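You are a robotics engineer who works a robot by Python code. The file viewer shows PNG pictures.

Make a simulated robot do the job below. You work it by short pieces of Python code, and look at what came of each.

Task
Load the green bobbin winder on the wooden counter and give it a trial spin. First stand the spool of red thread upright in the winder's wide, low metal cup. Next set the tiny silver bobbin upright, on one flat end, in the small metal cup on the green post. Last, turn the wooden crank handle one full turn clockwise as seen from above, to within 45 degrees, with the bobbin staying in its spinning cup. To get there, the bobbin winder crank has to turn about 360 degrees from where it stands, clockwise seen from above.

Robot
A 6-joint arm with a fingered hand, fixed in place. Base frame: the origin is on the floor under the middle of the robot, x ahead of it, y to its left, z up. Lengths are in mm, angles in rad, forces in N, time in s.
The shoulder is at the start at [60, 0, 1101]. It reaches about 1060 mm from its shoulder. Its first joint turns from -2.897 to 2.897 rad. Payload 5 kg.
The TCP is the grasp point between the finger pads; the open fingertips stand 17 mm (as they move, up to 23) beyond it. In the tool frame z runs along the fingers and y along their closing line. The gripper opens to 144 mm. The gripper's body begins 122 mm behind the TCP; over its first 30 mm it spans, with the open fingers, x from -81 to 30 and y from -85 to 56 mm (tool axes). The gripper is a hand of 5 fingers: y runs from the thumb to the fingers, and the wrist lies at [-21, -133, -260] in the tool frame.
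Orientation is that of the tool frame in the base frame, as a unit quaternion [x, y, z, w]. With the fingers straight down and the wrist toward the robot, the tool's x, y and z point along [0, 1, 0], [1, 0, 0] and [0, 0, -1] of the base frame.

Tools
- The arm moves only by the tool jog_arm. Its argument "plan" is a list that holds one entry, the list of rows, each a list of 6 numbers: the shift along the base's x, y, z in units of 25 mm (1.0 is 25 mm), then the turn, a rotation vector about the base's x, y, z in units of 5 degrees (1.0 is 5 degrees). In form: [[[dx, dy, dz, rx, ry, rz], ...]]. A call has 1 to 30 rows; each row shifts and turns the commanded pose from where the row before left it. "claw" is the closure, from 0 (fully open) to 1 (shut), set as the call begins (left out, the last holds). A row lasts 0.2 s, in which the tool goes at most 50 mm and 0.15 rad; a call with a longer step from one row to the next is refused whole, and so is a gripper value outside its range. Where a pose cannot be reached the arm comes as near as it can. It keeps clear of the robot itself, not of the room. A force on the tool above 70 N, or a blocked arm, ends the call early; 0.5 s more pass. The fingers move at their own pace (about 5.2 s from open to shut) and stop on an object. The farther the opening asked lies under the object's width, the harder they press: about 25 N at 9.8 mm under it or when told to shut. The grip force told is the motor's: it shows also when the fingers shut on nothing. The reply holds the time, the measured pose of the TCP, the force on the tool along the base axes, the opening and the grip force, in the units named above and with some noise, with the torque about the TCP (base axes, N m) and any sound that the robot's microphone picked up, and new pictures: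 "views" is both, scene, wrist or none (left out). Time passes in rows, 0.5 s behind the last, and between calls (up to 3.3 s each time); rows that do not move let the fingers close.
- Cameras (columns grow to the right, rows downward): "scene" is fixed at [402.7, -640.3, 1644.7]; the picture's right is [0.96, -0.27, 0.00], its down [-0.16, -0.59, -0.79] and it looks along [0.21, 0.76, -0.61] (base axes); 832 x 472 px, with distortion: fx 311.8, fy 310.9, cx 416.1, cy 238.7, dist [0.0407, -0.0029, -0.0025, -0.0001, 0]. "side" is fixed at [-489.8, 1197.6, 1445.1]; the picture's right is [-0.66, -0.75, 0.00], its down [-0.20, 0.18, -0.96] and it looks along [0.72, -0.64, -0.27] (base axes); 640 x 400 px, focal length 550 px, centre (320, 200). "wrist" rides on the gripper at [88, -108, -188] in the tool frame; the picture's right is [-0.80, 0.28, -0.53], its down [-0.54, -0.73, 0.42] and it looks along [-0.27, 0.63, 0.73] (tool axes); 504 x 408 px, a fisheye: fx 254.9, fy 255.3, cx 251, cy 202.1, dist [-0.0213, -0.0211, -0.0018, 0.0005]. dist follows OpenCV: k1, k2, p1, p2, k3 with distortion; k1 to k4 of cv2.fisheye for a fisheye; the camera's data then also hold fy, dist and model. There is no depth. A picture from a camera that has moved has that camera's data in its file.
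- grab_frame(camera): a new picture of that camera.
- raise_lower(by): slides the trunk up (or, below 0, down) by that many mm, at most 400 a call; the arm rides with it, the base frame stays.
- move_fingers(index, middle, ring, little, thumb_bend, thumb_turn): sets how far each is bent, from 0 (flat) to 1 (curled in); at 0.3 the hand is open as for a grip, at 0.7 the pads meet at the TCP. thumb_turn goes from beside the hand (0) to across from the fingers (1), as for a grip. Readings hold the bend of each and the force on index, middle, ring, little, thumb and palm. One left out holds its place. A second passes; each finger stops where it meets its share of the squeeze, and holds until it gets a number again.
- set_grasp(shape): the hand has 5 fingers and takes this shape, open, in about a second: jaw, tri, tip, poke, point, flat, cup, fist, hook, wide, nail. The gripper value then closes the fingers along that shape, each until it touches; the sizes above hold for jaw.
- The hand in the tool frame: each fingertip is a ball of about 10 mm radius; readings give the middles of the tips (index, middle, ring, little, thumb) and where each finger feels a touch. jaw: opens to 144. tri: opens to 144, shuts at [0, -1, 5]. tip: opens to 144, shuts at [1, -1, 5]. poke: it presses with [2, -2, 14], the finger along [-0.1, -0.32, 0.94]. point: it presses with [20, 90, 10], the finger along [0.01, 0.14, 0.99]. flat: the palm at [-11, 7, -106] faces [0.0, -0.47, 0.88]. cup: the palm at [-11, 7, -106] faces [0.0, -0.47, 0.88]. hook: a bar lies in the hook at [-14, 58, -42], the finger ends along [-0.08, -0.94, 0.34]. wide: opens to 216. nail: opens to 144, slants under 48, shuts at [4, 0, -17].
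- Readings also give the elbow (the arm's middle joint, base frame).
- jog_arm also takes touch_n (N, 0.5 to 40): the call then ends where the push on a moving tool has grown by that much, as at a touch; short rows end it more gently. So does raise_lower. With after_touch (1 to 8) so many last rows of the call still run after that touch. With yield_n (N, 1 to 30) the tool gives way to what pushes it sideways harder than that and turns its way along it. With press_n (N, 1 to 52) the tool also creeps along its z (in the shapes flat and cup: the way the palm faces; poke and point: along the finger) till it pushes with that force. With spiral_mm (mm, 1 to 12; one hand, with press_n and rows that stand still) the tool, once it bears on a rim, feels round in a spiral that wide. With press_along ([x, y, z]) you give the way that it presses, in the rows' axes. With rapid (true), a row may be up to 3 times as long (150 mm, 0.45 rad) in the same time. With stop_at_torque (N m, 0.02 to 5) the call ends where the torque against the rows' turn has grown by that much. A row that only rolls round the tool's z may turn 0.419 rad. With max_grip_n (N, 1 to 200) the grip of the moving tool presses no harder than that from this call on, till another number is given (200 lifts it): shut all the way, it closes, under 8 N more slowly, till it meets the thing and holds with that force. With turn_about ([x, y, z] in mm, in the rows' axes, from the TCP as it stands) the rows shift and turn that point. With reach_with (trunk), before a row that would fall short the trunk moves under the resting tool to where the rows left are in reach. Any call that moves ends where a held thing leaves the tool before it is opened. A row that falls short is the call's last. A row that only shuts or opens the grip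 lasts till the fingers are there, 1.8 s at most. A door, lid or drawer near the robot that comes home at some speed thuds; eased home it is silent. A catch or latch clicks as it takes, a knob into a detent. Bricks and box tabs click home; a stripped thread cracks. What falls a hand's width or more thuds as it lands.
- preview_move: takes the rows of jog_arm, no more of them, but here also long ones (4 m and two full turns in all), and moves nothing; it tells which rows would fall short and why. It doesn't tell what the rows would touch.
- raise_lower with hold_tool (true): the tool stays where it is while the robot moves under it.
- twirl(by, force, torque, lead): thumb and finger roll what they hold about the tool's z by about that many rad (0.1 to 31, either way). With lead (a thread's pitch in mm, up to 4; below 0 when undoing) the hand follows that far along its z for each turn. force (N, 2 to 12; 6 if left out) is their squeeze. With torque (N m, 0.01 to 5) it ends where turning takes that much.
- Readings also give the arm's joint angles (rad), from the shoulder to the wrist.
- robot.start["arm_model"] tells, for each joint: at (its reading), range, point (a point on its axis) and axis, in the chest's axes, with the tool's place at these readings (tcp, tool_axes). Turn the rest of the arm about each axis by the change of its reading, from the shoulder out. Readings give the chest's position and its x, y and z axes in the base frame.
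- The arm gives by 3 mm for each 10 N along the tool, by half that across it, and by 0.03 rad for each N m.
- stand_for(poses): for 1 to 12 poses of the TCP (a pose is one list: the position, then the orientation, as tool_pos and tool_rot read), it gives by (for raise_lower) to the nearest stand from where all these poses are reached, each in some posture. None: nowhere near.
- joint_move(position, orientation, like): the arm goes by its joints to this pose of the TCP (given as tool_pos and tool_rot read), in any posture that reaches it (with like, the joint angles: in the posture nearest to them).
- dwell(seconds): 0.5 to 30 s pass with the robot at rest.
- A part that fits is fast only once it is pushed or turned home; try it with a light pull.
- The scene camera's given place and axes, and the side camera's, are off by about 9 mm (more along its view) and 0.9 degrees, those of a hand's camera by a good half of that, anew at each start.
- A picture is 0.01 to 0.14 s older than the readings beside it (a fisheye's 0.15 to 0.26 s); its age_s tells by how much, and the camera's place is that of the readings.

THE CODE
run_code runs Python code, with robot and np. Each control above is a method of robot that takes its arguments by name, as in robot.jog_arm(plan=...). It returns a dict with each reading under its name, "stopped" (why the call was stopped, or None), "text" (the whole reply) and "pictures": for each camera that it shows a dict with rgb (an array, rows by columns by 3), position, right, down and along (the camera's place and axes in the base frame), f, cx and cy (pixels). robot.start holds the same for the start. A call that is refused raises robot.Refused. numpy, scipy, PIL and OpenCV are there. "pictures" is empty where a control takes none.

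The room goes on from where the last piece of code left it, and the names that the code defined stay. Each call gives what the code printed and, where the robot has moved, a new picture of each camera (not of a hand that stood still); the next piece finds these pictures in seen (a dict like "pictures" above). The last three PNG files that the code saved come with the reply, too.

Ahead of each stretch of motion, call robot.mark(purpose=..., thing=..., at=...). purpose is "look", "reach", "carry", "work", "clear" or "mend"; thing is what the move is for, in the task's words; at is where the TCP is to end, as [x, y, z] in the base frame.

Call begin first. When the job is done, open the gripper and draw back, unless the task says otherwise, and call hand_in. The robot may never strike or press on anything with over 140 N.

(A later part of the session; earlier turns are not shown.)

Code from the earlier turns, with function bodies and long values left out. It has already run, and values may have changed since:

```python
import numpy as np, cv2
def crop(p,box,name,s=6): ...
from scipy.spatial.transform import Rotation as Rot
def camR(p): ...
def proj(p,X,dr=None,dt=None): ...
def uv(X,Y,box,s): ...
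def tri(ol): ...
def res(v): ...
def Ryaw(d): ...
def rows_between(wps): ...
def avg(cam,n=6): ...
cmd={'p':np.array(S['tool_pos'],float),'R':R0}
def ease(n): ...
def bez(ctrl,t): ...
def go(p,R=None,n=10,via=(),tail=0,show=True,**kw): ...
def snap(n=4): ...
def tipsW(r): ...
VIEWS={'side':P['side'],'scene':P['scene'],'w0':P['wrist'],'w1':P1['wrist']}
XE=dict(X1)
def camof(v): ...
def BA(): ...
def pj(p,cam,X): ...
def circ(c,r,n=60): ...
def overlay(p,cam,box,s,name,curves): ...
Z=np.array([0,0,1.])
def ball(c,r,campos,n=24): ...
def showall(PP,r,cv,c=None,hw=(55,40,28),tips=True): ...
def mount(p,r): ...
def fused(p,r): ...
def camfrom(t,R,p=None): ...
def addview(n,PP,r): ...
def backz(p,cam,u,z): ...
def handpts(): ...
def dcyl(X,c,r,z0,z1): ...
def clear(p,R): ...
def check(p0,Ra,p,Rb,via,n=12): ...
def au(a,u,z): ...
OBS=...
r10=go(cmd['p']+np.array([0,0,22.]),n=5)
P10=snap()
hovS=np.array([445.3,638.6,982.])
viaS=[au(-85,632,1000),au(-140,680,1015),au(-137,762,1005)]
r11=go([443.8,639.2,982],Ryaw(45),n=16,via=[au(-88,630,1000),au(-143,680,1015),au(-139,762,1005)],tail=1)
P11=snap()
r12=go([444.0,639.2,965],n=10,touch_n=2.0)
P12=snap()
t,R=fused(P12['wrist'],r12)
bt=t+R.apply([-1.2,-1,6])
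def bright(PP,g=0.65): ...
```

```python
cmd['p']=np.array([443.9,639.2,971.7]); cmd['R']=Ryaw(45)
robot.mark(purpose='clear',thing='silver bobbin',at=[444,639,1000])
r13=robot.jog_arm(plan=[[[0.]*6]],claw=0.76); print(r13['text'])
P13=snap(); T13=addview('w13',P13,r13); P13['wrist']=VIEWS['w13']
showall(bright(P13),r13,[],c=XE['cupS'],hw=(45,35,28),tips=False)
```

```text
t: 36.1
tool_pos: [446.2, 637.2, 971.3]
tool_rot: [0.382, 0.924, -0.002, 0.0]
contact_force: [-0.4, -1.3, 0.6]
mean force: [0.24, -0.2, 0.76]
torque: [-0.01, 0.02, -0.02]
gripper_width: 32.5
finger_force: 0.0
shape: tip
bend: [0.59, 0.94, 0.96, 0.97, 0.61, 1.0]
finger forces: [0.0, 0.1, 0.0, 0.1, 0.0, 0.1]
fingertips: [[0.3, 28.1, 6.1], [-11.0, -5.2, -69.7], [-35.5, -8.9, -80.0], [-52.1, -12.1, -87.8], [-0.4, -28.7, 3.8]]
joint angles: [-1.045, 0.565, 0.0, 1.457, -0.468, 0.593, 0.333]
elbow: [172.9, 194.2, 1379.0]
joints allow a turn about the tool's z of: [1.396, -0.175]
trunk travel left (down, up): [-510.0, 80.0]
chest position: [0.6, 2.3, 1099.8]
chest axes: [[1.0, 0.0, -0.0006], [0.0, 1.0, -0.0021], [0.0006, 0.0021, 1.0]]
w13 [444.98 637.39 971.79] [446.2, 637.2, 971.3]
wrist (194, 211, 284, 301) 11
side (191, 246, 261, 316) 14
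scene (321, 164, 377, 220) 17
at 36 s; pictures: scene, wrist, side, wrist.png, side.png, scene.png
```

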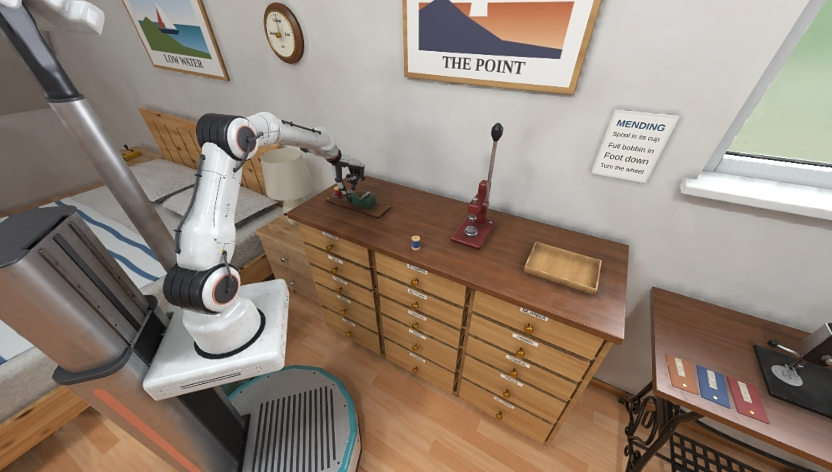

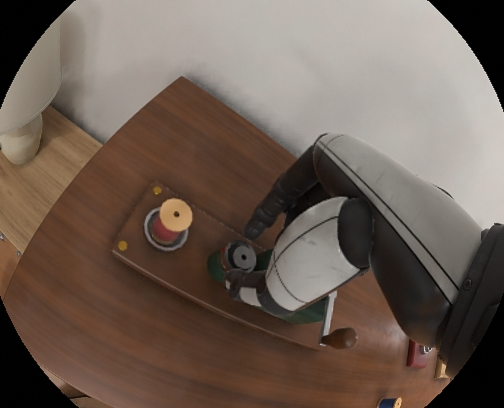

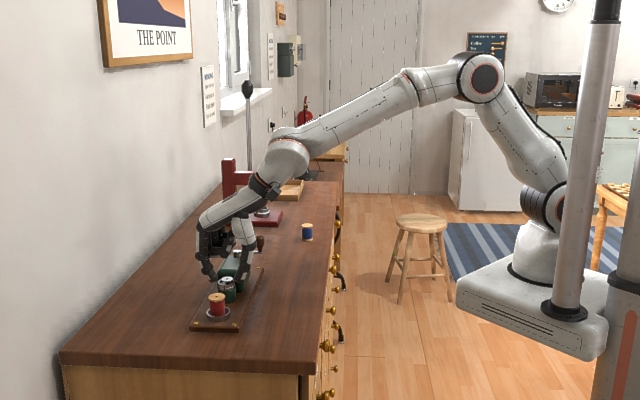

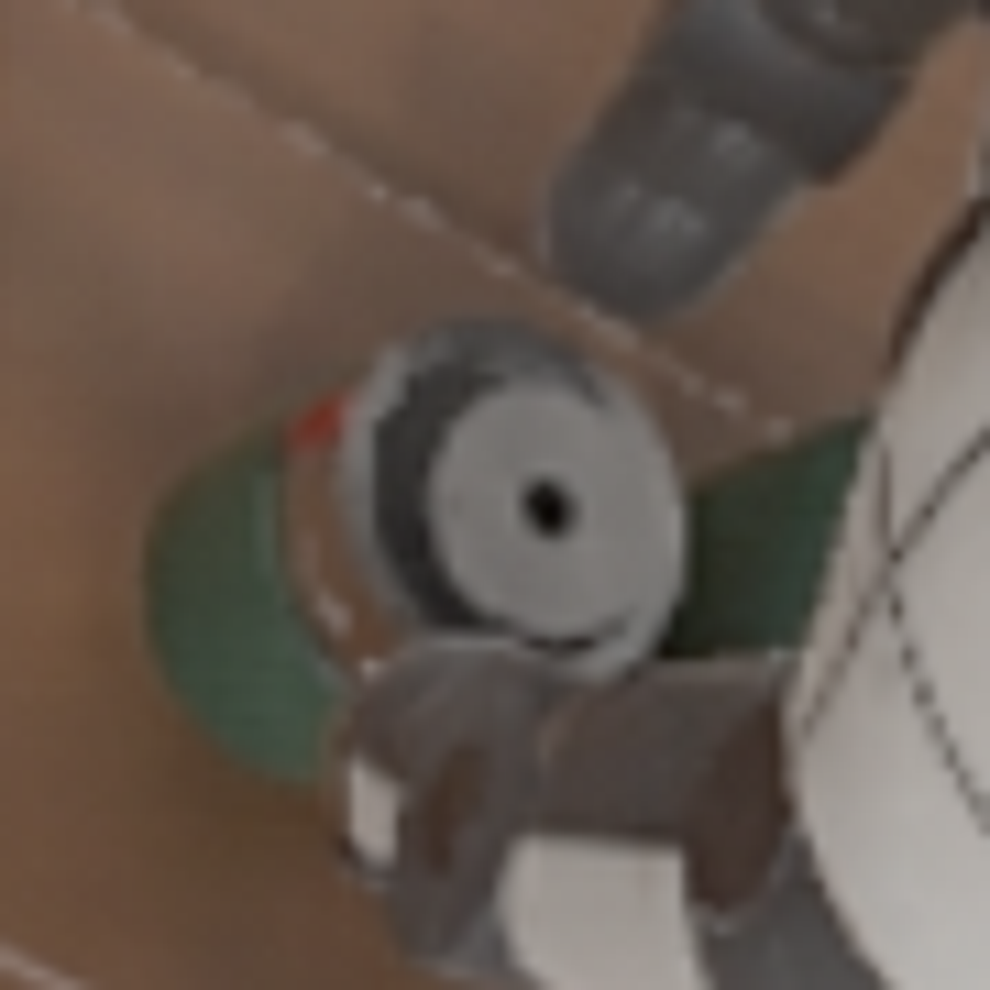

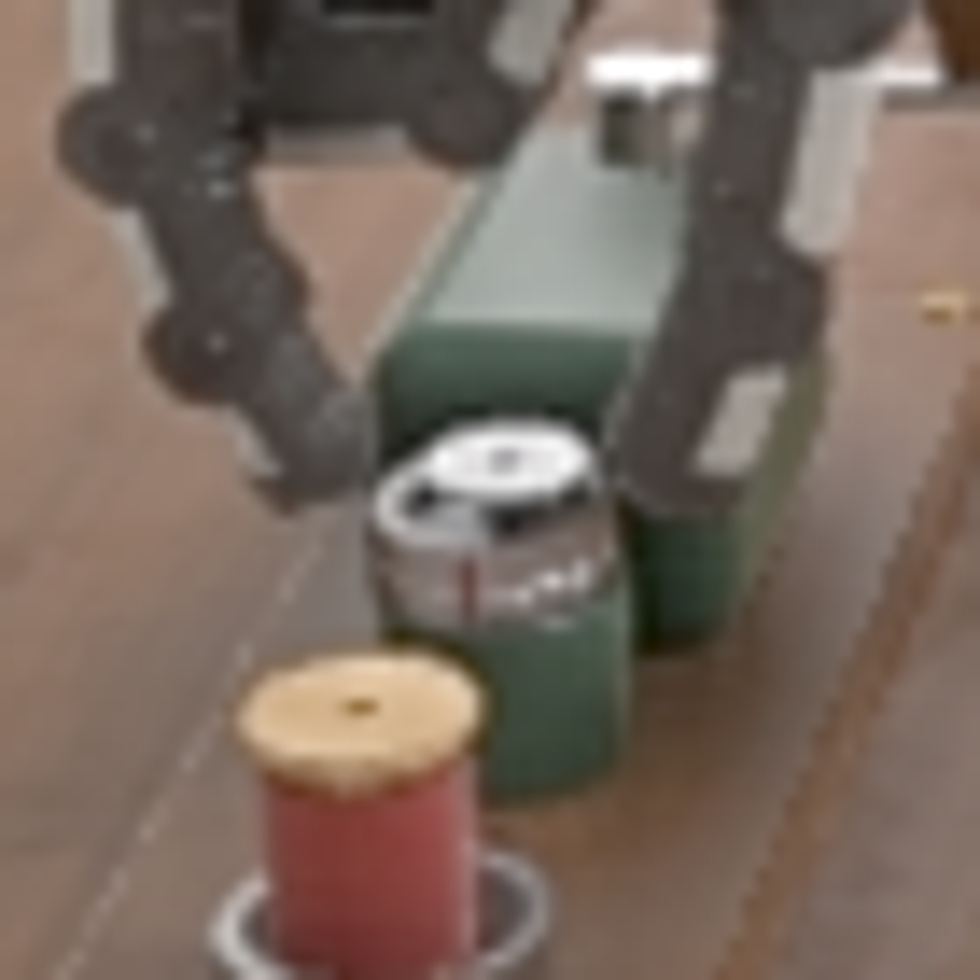

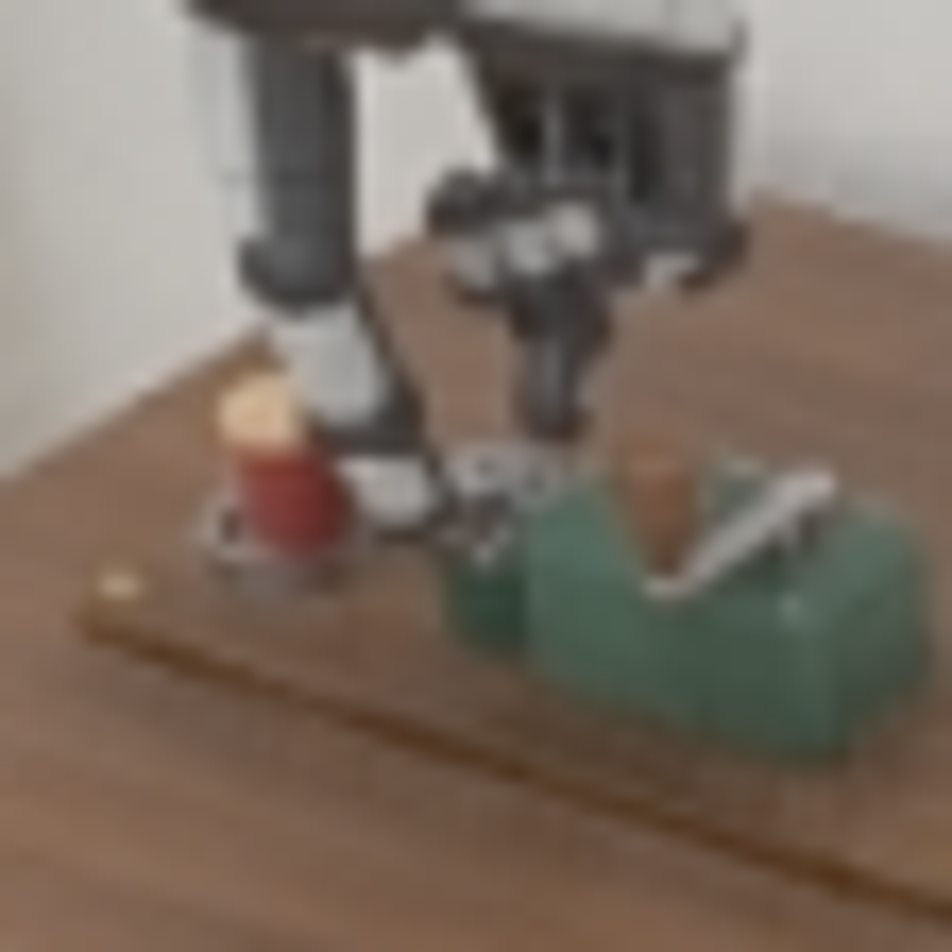

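```python
robot.mark(purpose='clear',thing='silver bobbin',at=[444,639,1020])
r14=go([443.9,639.2,1020],n=5,show=False); print(r14['tool_pos'],r14['stopped'])
assert not r14['stopped']
P14=snap(2); addview('w14',P14,r14); P14['wrist']=VIEWS['w14']
robot.mark(purpose='reach',thing='wooden crank handle',at=[482,525,1014])
r=robot.set_grasp(shape='tri'); print(r['fingertips'],r['finger forces'])
r15=go([482.3,525,1050],n=14,via=[[450,620,1065],[480,535,1075]],claw=0.68,tail=2)
P15=snap(); T15=addview('w15',P15,r15); P15['wrist']=VIEWS['w15']
K=XE['knob']
showall(bright(P15,.8),r15,[circ([K[0],K[1],1017],10,24),circ([K[0],K[1],1002],10,24),circ(XE['hub'],7,16),np.array([XE[k] for k in('s1','s2','s3','s4')])],c=K,hw=(55,45,28))
```

```text
[444.0, 638.3, 1020.8] None
w14 [ 443.94  639.43 1019.69] [444.0, 638.3, 1020.8]
[[11.3, 78.7, 5.9], [-13.5, 78.7, 7.0], [-35.0, -10.2, -78.8], [-52.1, -12.1, -87.8], [0.5, -80.9, 3.5]] [0.0, 0.1, 0.0, 0.0, 0.0, 0.0]
t: 42.2
tool_pos: [483.5, 522.0, 1051.4]
tool_rot: [0.382, 0.924, -0.002, 0.0]
contact_force: [0.2, 0.1, -0.2]
mean force: [0.08, 0.18, 0.17]
torque: [-0.02, 0.03, 0.01]
gripper_width: 46.6
finger_force: 0.0
shape: tri
bend: [0.57, 0.57, 0.95, 0.96, 0.57, 1.0]
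finger forces: [0.0, 0.1, 0.0, 0.0, 0.0, 0.0]
fingertips: [[12.1, 32.5, 5.4], [-12.5, 32.9, 5.0], [-35.0, -10.2, -78.8], [-52.1, -12.1, -87.8], [0.3, -34.6, 3.6]]
joint angles: [-0.874, 0.297, 0.0, 1.651, -0.265, 0.642, -0.01]
elbow: [151.8, 107.4, 1428.6]
joints allow a turn about the tool's z of: [1.92, -1.92]
trunk travel left (down, up): [-510.0, 80.0]
chest position: [0.6, 1.9, 1099.8]
chest axes: [[1.0, 0.0, -0.0006], [0.0, 1.0, -0.0017], [0.0006, 0.0017, 1.0]]
w15 [ 483.02  522.51 1051.23] [483.5, 522.0, 1051.4]
wrist (173, 204, 283, 314) 9
side (214, 193, 304, 283) 11
scene (331, 163, 387, 219) 17
at 42 s; pictures: scene, wrist, side, wrist.png, side.png, scene.png
```

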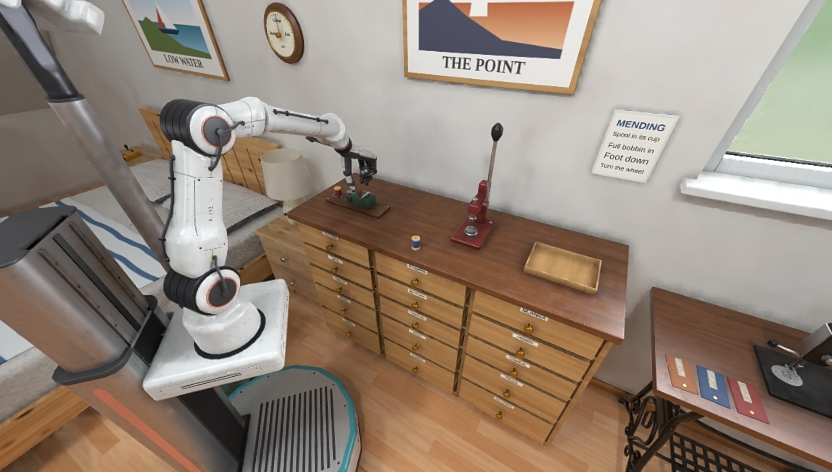

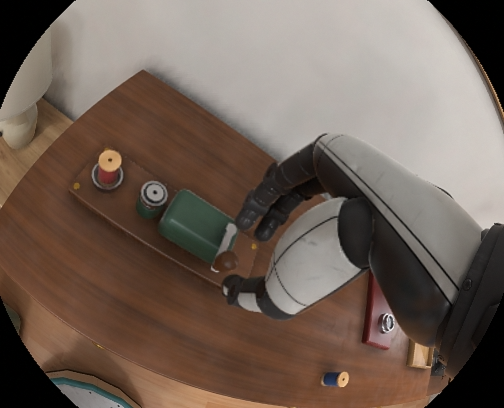

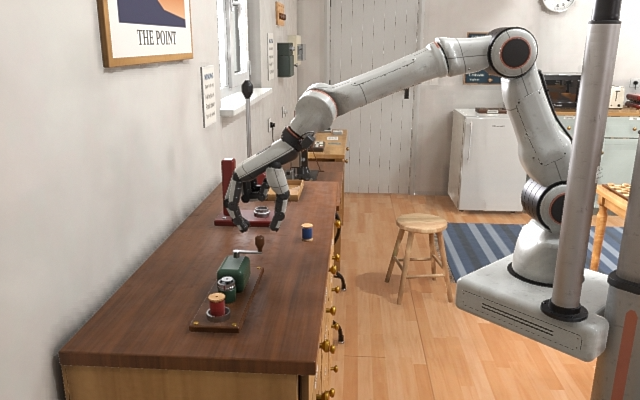

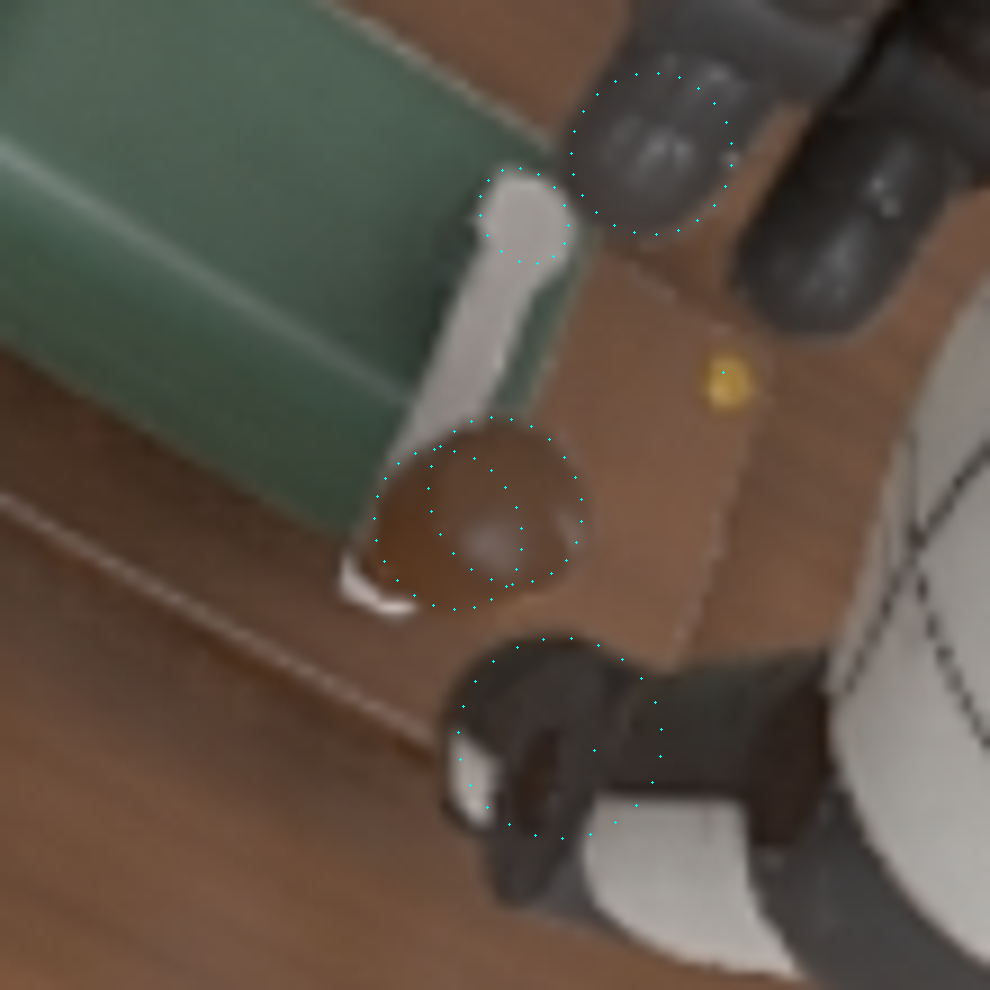

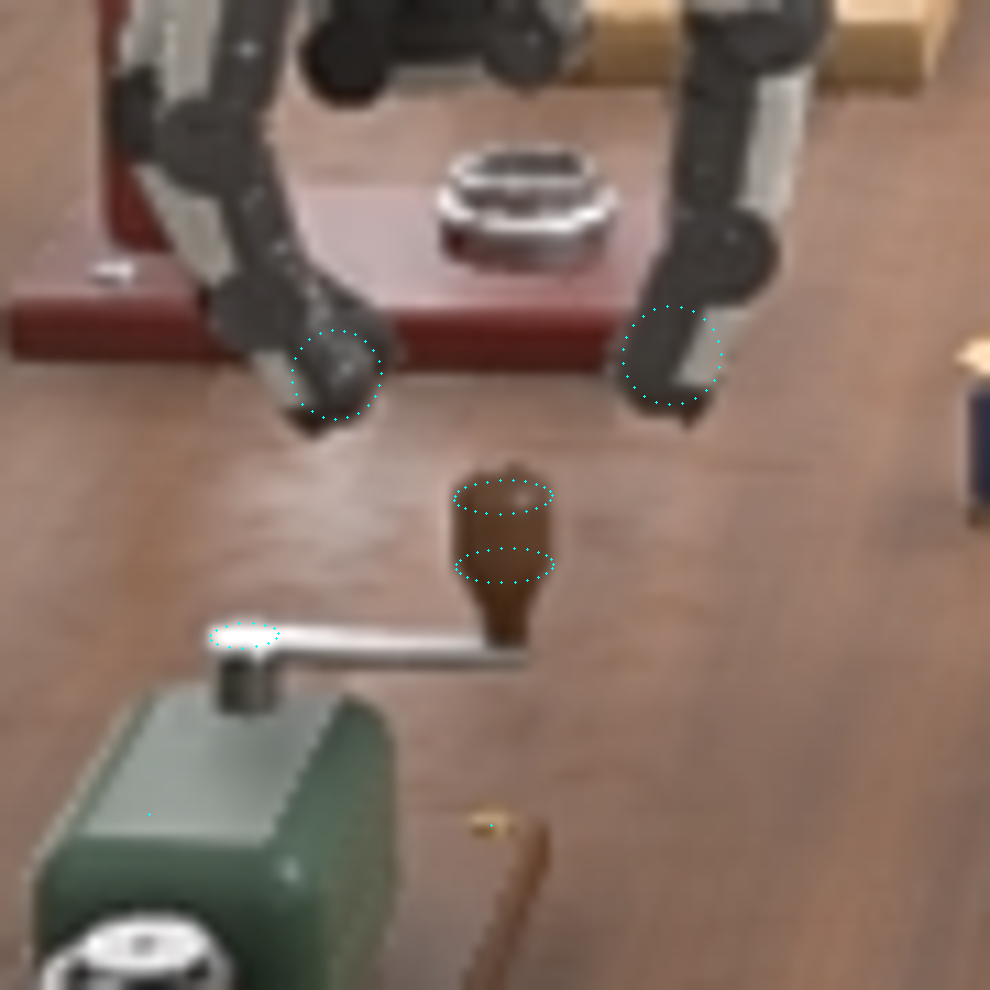

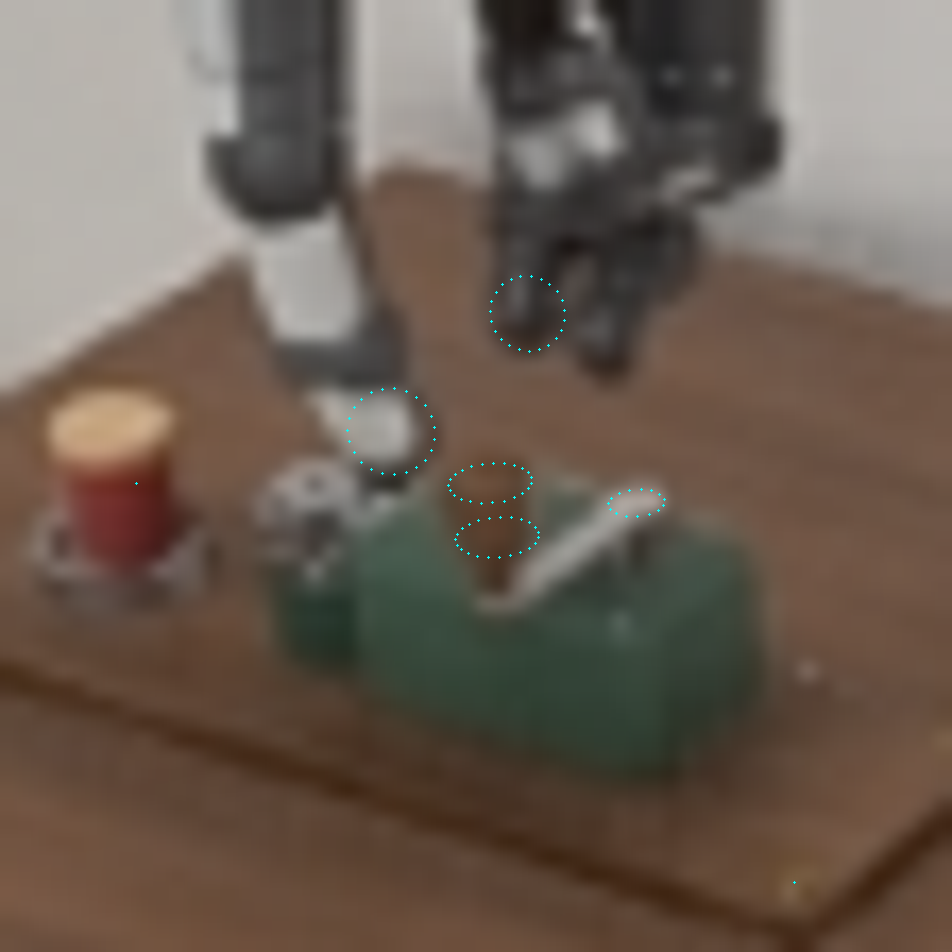

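```python
b=(173,204)
OBS+=[('hub','w15',uv(525,220,b,9),.4),('s4','w15',uv(729,383,b,9),.3),('knob','w15',uv(504,508,b,9),.6)]
BA(); K=XE['knob']; H=XE['hub']; print('radius',np.linalg.norm((K-H)[:2]))
r16=go([480.4,524.6,1013.5],n=6,via=[[480.4,524.6,1035]],tail=1)
P16=snap(); T16=addview('w16',P16,r16); P16['wrist']=VIEWS['w16']; t,R=fused(P16['wrist'],r16); print('knob in tool',R.inv().apply(K-t))
showall(bright(P16,.8),r16,[circ([K[0],K[1],1017],10,24),circ(XE['hub'],7,16)],c=K,hw=(55,45,28))
```

```text
res s3 scene [ 0.3  -0.67]
  tip wT [-0.4   0.85]
  tip wT [ 0.38 -0.4 ]
  tip side [ 0.61 -0.19]
  tip side [-0.49 -0.37]
  tip scene [0.01 0.24]
  tip scene [ 0.15 -0.18]
  tip side [ 0.2  -0.12]
  tip side [-0.31  0.07]
  tip scene [0.16 0.6 ]
  tip scene [-0.08 -0.41]
  tip wT [-0.37 -0.68]
  tip side [ 0.02 -0.1 ]
  tip side [-0.01 -0.63]
cost 27.380669102058835
side [-0.28  0.01 -0.45] [-1.58 -0.65  1.03]
scene [ 0.19 -0.06 -0.15] [ 1.58 -2.42 -4.22]
wrist [-0.63  0.22  0.4 ] [ 1.37 -0.2  -2.76]
bob [404.19 495.98 912.13] [0.78 0.55 0.89]
cupL [393.1  690.59 923.68] [0.81 0.56 0.9 ]
cupS [445.59 637.62 955.7 ] [0.87 0.57 0.91]
hub [520.21 563.49 984.91] [1.08 0.63 1.06]
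knob [ 482.2   524.05 1015.09] [1.09 0.7  1.14]
s1 [398.54 738.81 914.16] [0.76 0.54 0.82]
s2 [344.81 684.98 914.09] [0.66 0.46 0.81]
s3 [542.39 487.57 914.1 ] [1.04 0.77 0.82]
s4 [596.9  540.75 914.12] [1.12 0.81 0.85]
spool [277.23 560.34 943.69] [0.67 0.45 0.8 ]
radius 54.77223157545192
t: 43.7
tool_pos: [482.7, 524.0, 1014.5]
tool_rot: [0.382, 0.924, -0.003, 0.0]
contact_force: [-0.5, -0.9, 0.1]
torque: [0.02, -0.03, 0.02]
gripper_width: 46.6
finger_force: 0.2
shape: tri
bend: [0.57, 0.57, 0.95, 0.96, 0.57, 1.0]
finger forces: [0.0, 0.0, 0.0, 0.0, 0.0, 0.0]
fingertips: [[12.1, 32.5, 5.4], [-12.5, 32.9, 5.0], [-35.0, -10.2, -78.8], [-52.1, -12.1, -87.8], [0.3, -34.6, 3.6]]
joint angles: [-0.88, 0.33, 0.0, 1.702, -0.26, 0.548, 0.042]
elbow: [155.8, 117.8, 1424.0]
joints allow a turn about the tool's z of: [1.92, 0.0]
trunk travel left (down, up): [-510.0, 80.0]
chest position: [0.6, 1.9, 1099.8]
chest axes: [[1.0, 0.0, -0.0007], [0.0, 1.0, -0.0017], [0.0007, 0.0017, 1.0]]
w16 [ 481.65  524.76 1014.03] [482.7, 524.0, 1014.5]
knob in tool [-0.25 -0.22 -0.82]
wrist (194, 197, 304, 307) 9
side (214, 193, 304, 283) 11
scene (331, 163, 387, 219) 17
at 44 s; pictures: scene, wrist, side, wrist.png, side.png, scene.png
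```

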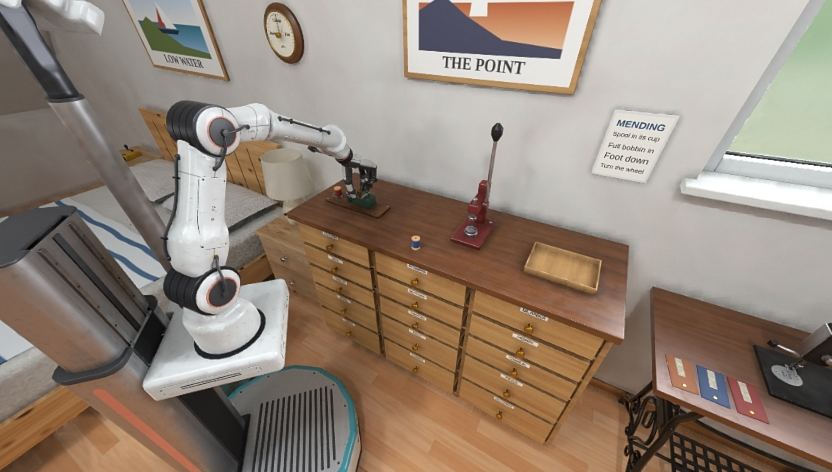

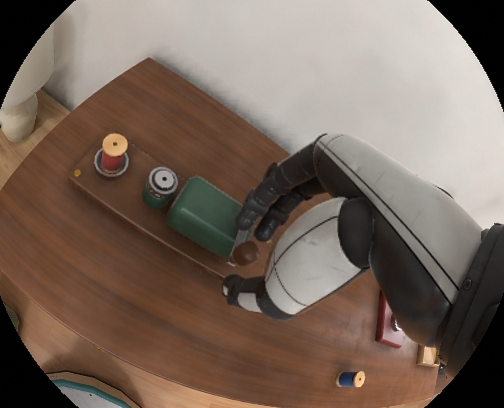

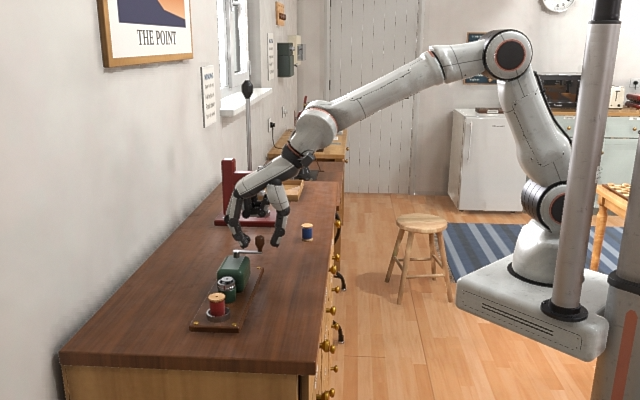

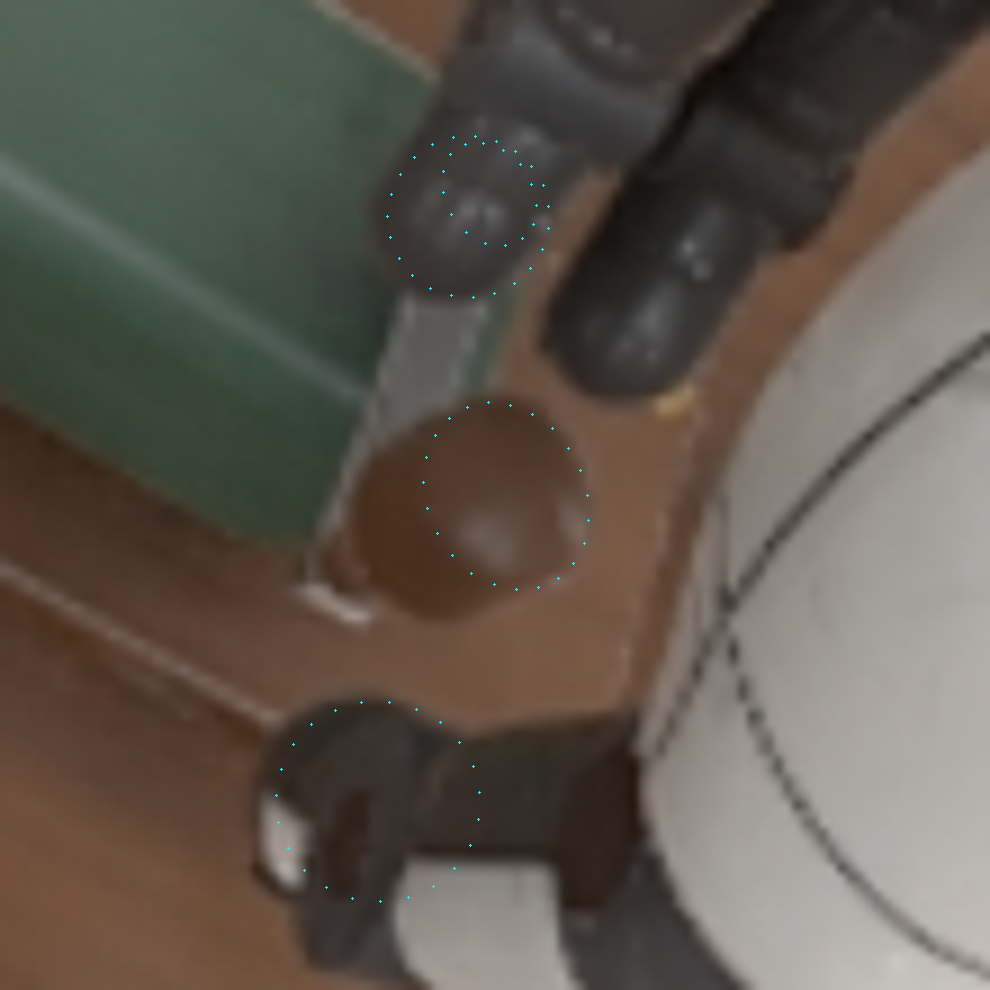

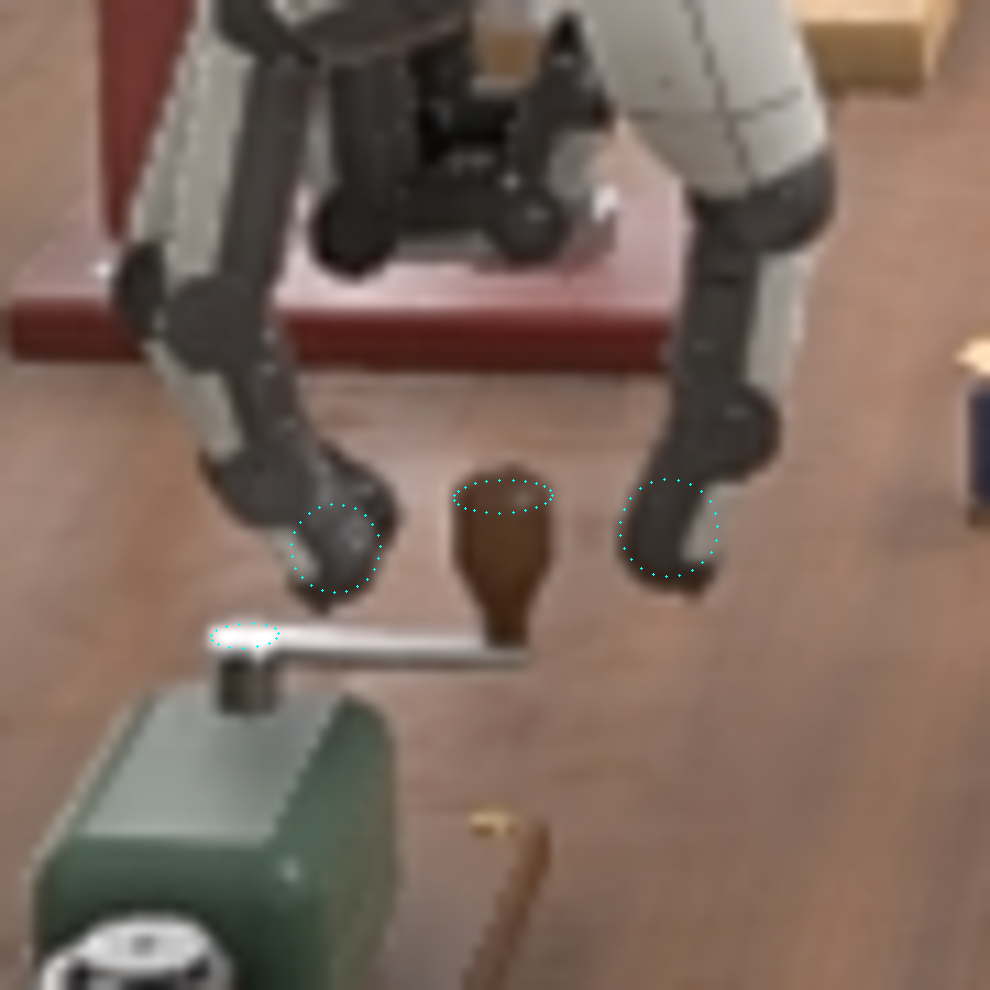

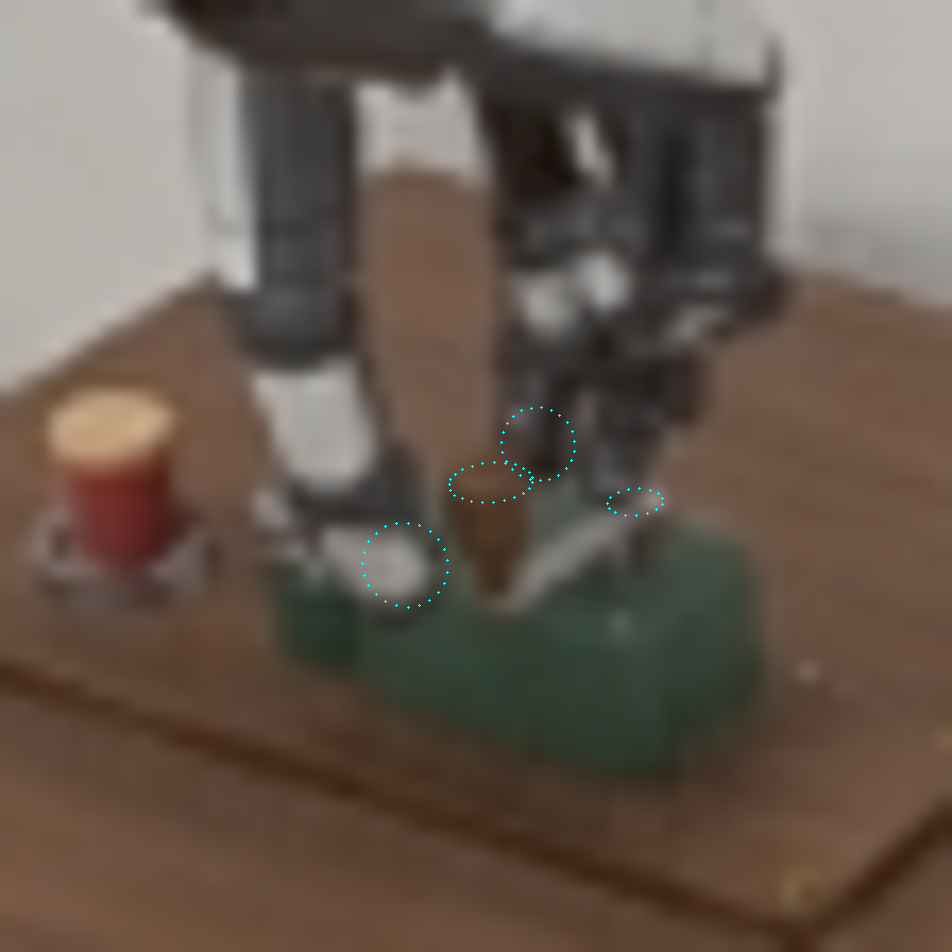

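```python
r17=robot.jog_arm(plan=[[[0.]*6]*3],claw=1.0,max_grip_n=7); print(r17['text'])
rad=(K-H)*[1,1,0]; rad*=55/np.linalg.norm(rad); C0=cmd['p']-rad; print('centre',C0)
def arc(angs): return [(C0+Rot.from_euler('z',-a,degrees=True).apply(rad),Ryaw(45)) for a in angs]
print(robot.preview_move(plan=[rows_between(arc(np.linspace(0,360,31)))])['text'])
P17=snap(); T17=addview('w17',P17,r17); P17['wrist']=VIEWS['w17']
showall(bright(P17,.8),r17,[circ([K[0],K[1],1017],10,24)],c=K,hw=(55,45,28),tips=False)
```

```text
t: 46.2
tool_pos: [482.3, 523.7, 1014.3]
tool_rot: [0.382, 0.924, -0.002, 0.0]
contact_force: [0.3, -0.9, 1.3]
mean force: [0.03, -0.11, 0.35]
torque: [-0.03, -0.03, 0.03]
gripper_width: 12.9
finger_force: 4.7
shape: tri
bend: [0.67, 0.67, 1.0, 1.0, 0.66, 1.0]
finger forces: [2.6, 4.0, 0.0, 0.0, 5.1, 0.1]
fingertips: [[11.7, 15.4, 5.7], [-11.5, 13.9, 6.4], [-34.9, -8.6, -88.7], [-52.1, -8.6, -96.7], [-1.1, -19.2, 3.2]]
touch: [[5.9, 9.4, 6.3], [-7.0, 9.3, 5.9], -, -, [0.1, -10.1, 4.3]]
joint angles: [-0.88, 0.328, 0.0, 1.703, -0.262, 0.545, 0.044]
elbow: [154.4, 113.8, 1423.8]
joints allow a turn about the tool's z of: [1.92, 0.0]
trunk travel left (down, up): [-510.0, 80.0]
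chest position: [0.6, 1.8, 1099.8]
chest axes: [[1.0, 0.0, -0.0006], [0.0, 1.0, -0.0017], [0.0006, 0.0017, 1.0]]
centre [ 518.57  564.2  1013.5 ]
every row is in reach
fingertips at the last pose, as now bent (base frame): [[483.0, 542.0, 1008.0], [500.0, 525.0, 1008.0], [499.0, 492.0, 1103.0], [511.0, 480.0, 1111.0], [467.0, 510.0, 1010.0]]
w17 [ 481.28  524.46 1013.8 ] [482.3, 523.7, 1014.3]
wrist (194, 197, 304, 307) 9
side (214, 193, 304, 283) 11
scene (331, 163, 387, 219) 17
at 46 s; pictures: scene, wrist, side, wrist.png, side.png, scene.png
```

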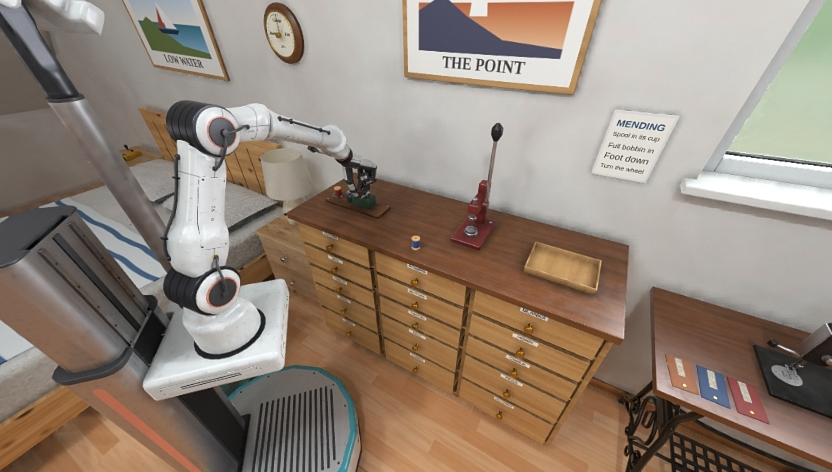

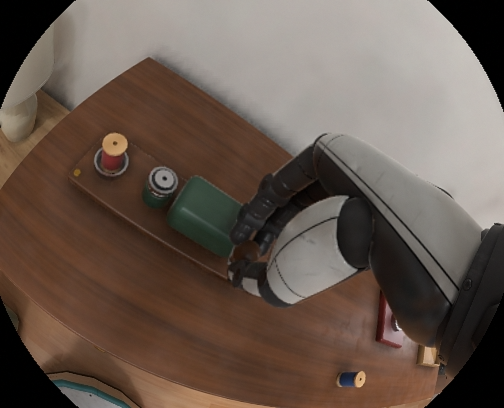

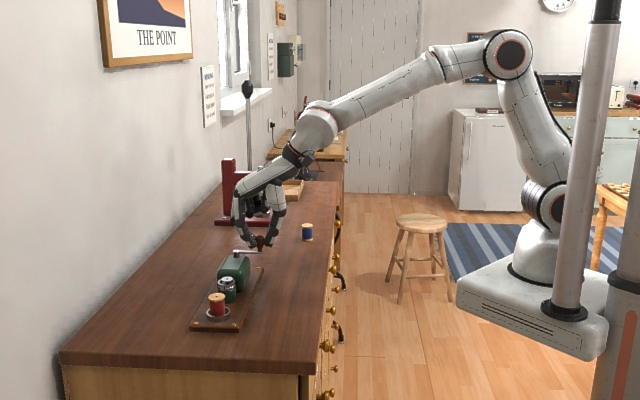

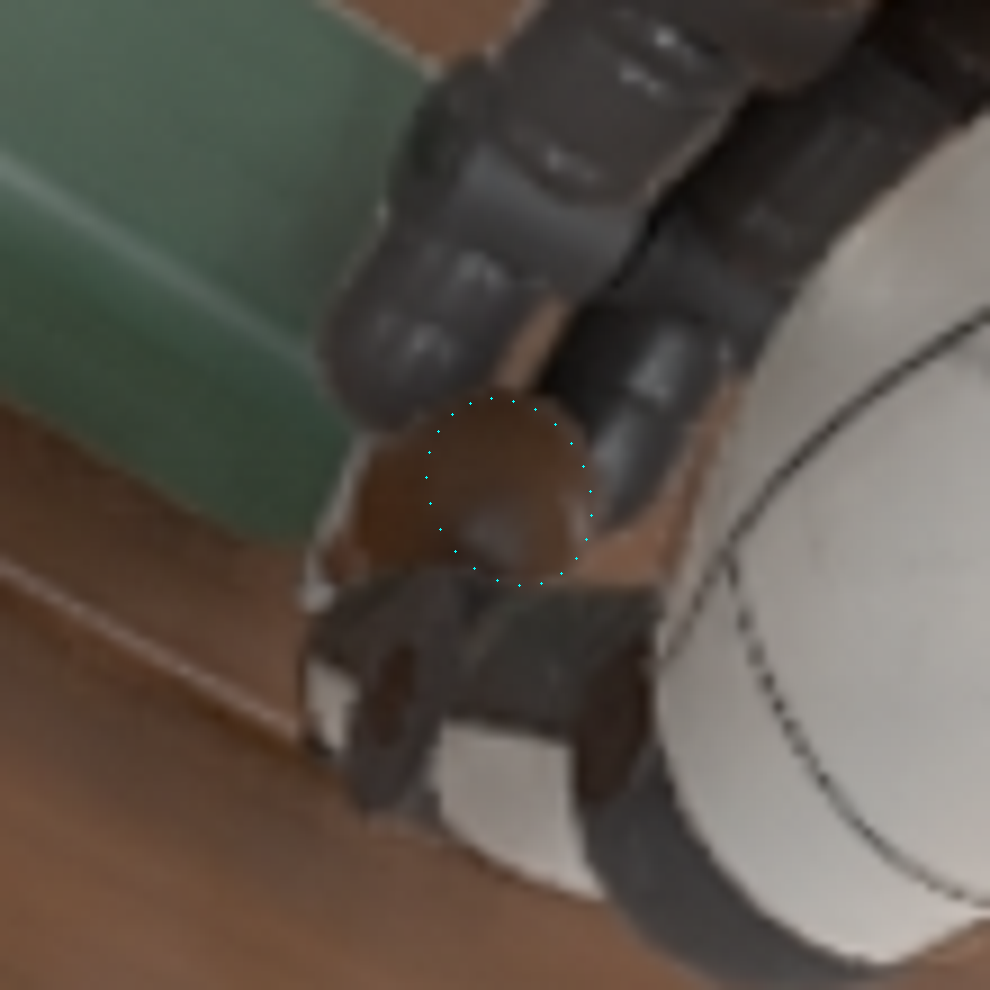

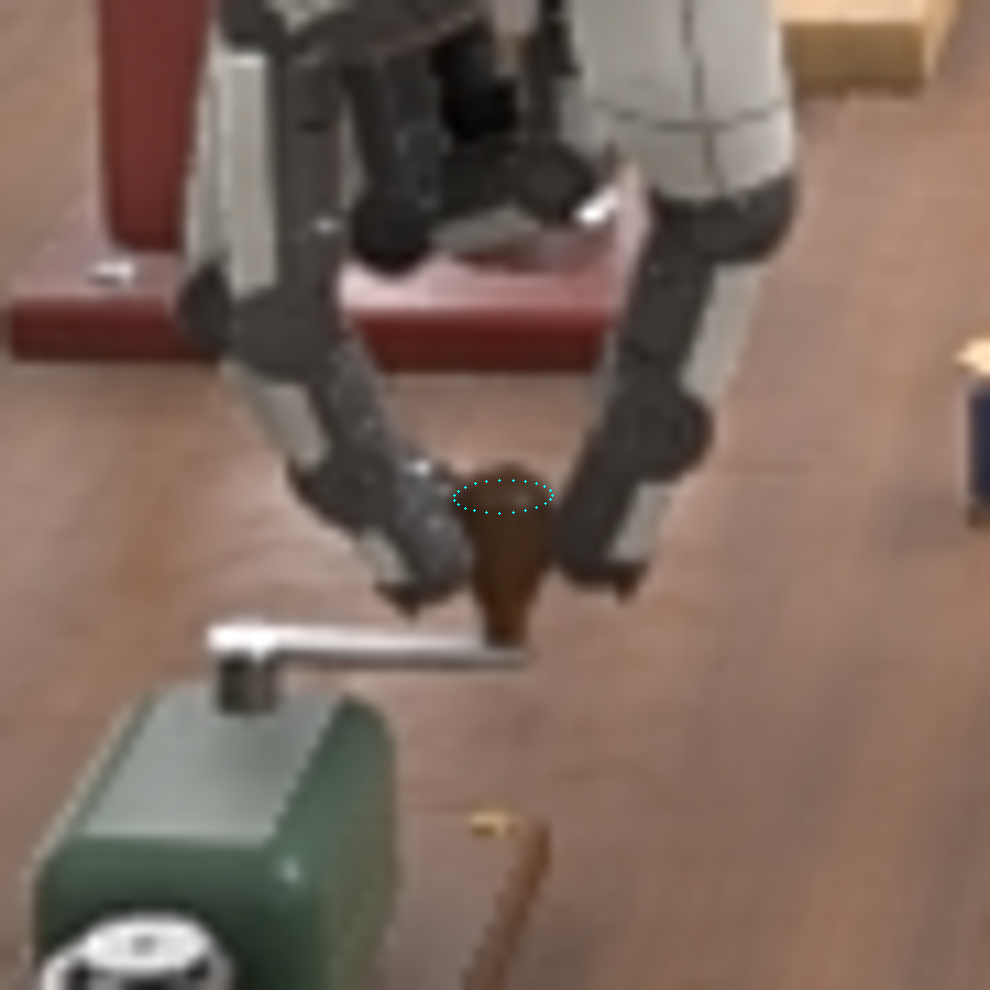

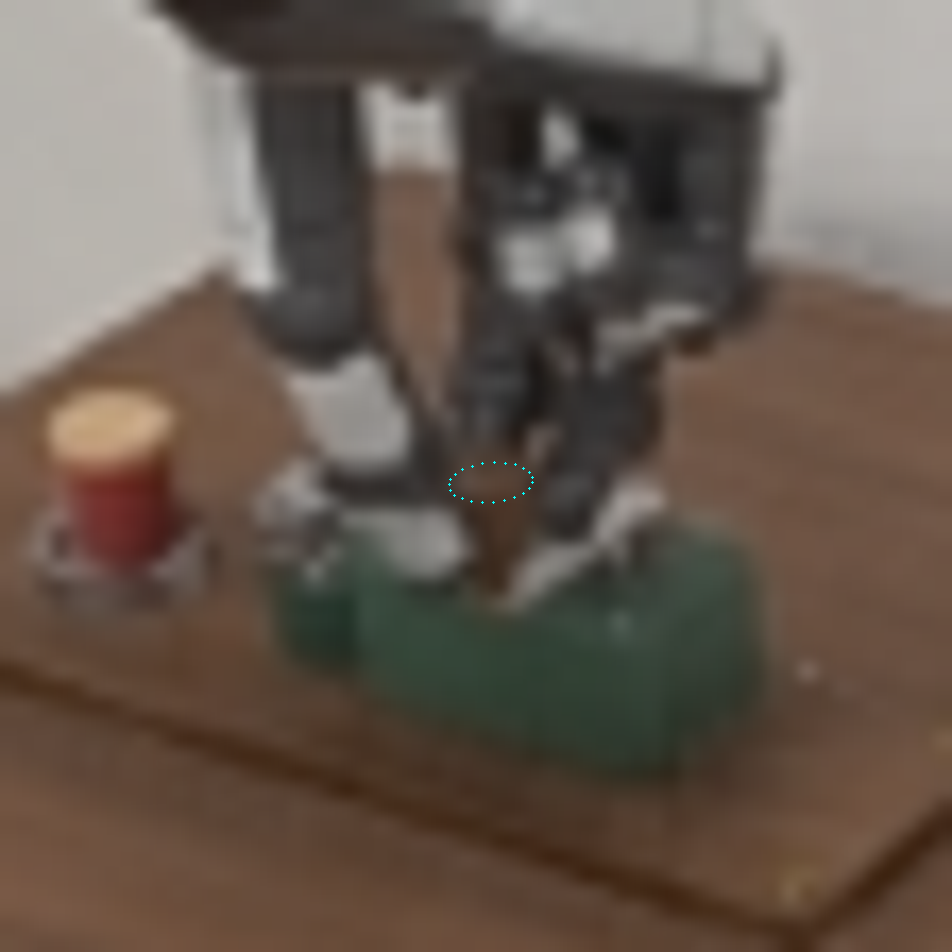

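```python
robot.mark(purpose='work',thing='wooden crank handle',at=[float(x) for x in cmd['p']])
def crank(a0,a1,n,**kw):
    v=np.minimum(1,np.minimum(np.arange(1,n+1),np.arange(n,0,-1))/3); s=np.r_[0,np.cumsum(v)]/v.sum()
    w=arc(a0+(a1-a0)*s); w[0]=(cmd['p'],cmd['R'])
    r=robot.jog_arm(plan=[rows_between(w)],**kw); print(r['text']); print('commanded',w[-1][0])
    if not r['stopped']: cmd['p']=w[-1][0]
    return r
r18=crank(0,90,18,touch_n=20)
P18=snap(); addview('w18',P18,r18); P18['wrist']=VIEWS['w18']
def knobat(a): return H*[1,1,0]+Rot.from_euler('z',-a,degrees=True).apply(rad)+1017*Z
showall(bright(P18,.8),r18,[circ(knobat(90),10,24)],c=knobat(90)-25*Z,hw=(70,50,28),tips=False)
```

```text
t: 50.4
tool_pos: [475.8, 603.9, 1013.5]
tool_rot: [0.384, 0.923, 0.0, -0.003]
contact_force: [-10.0, 2.1, -0.2]
torque: [-0.02, 0.06, -0.12]
gripper_width: 12.9
finger_force: 6.7
shape: tri
bend: [0.7, 0.68, 1.0, 1.0, 0.65, 1.0]
finger forces: [0.0, 2.4, 0.1, 0.0, 11.5, 0.0]
fingertips: [[11.9, 10.7, 4.4], [-11.9, 14.3, 4.8], [-36.5, -6.2, -93.3], [-52.1, -7.2, -100.6], [5.1, -19.9, 4.9]]
touch: [-, [-9.8, 6.2, 5.6], -, -, [0.1, -13.6, 4.4]]
joint angles: [-0.969, 0.489, 0.0, 1.47, -0.368, 0.646, 0.161]
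elbow: [173.2, 164.7, 1395.6]
joints allow a turn about the tool's z of: [1.571, -1.571]
trunk travel left (down, up): [-510.0, 80.0]
chest position: [0.6, 1.9, 1100.7]
chest axes: [[1.0, -0.0001, 0.0001], [0.0001, 1.0, -0.0022], [-0.0001, 0.0022, 1.0]]
commanded [ 478.97  602.37 1013.5 ]
w18 [ 475.03  603.92 1012.31] [475.8, 603.9, 1013.5]
wrist (172, 188, 312, 328) 7
side (181, 206, 281, 306) 10
scene (329, 160, 385, 216) 17
at 51 s; pictures: scene, wrist, side, wrist.png, side.png, scene.png
```

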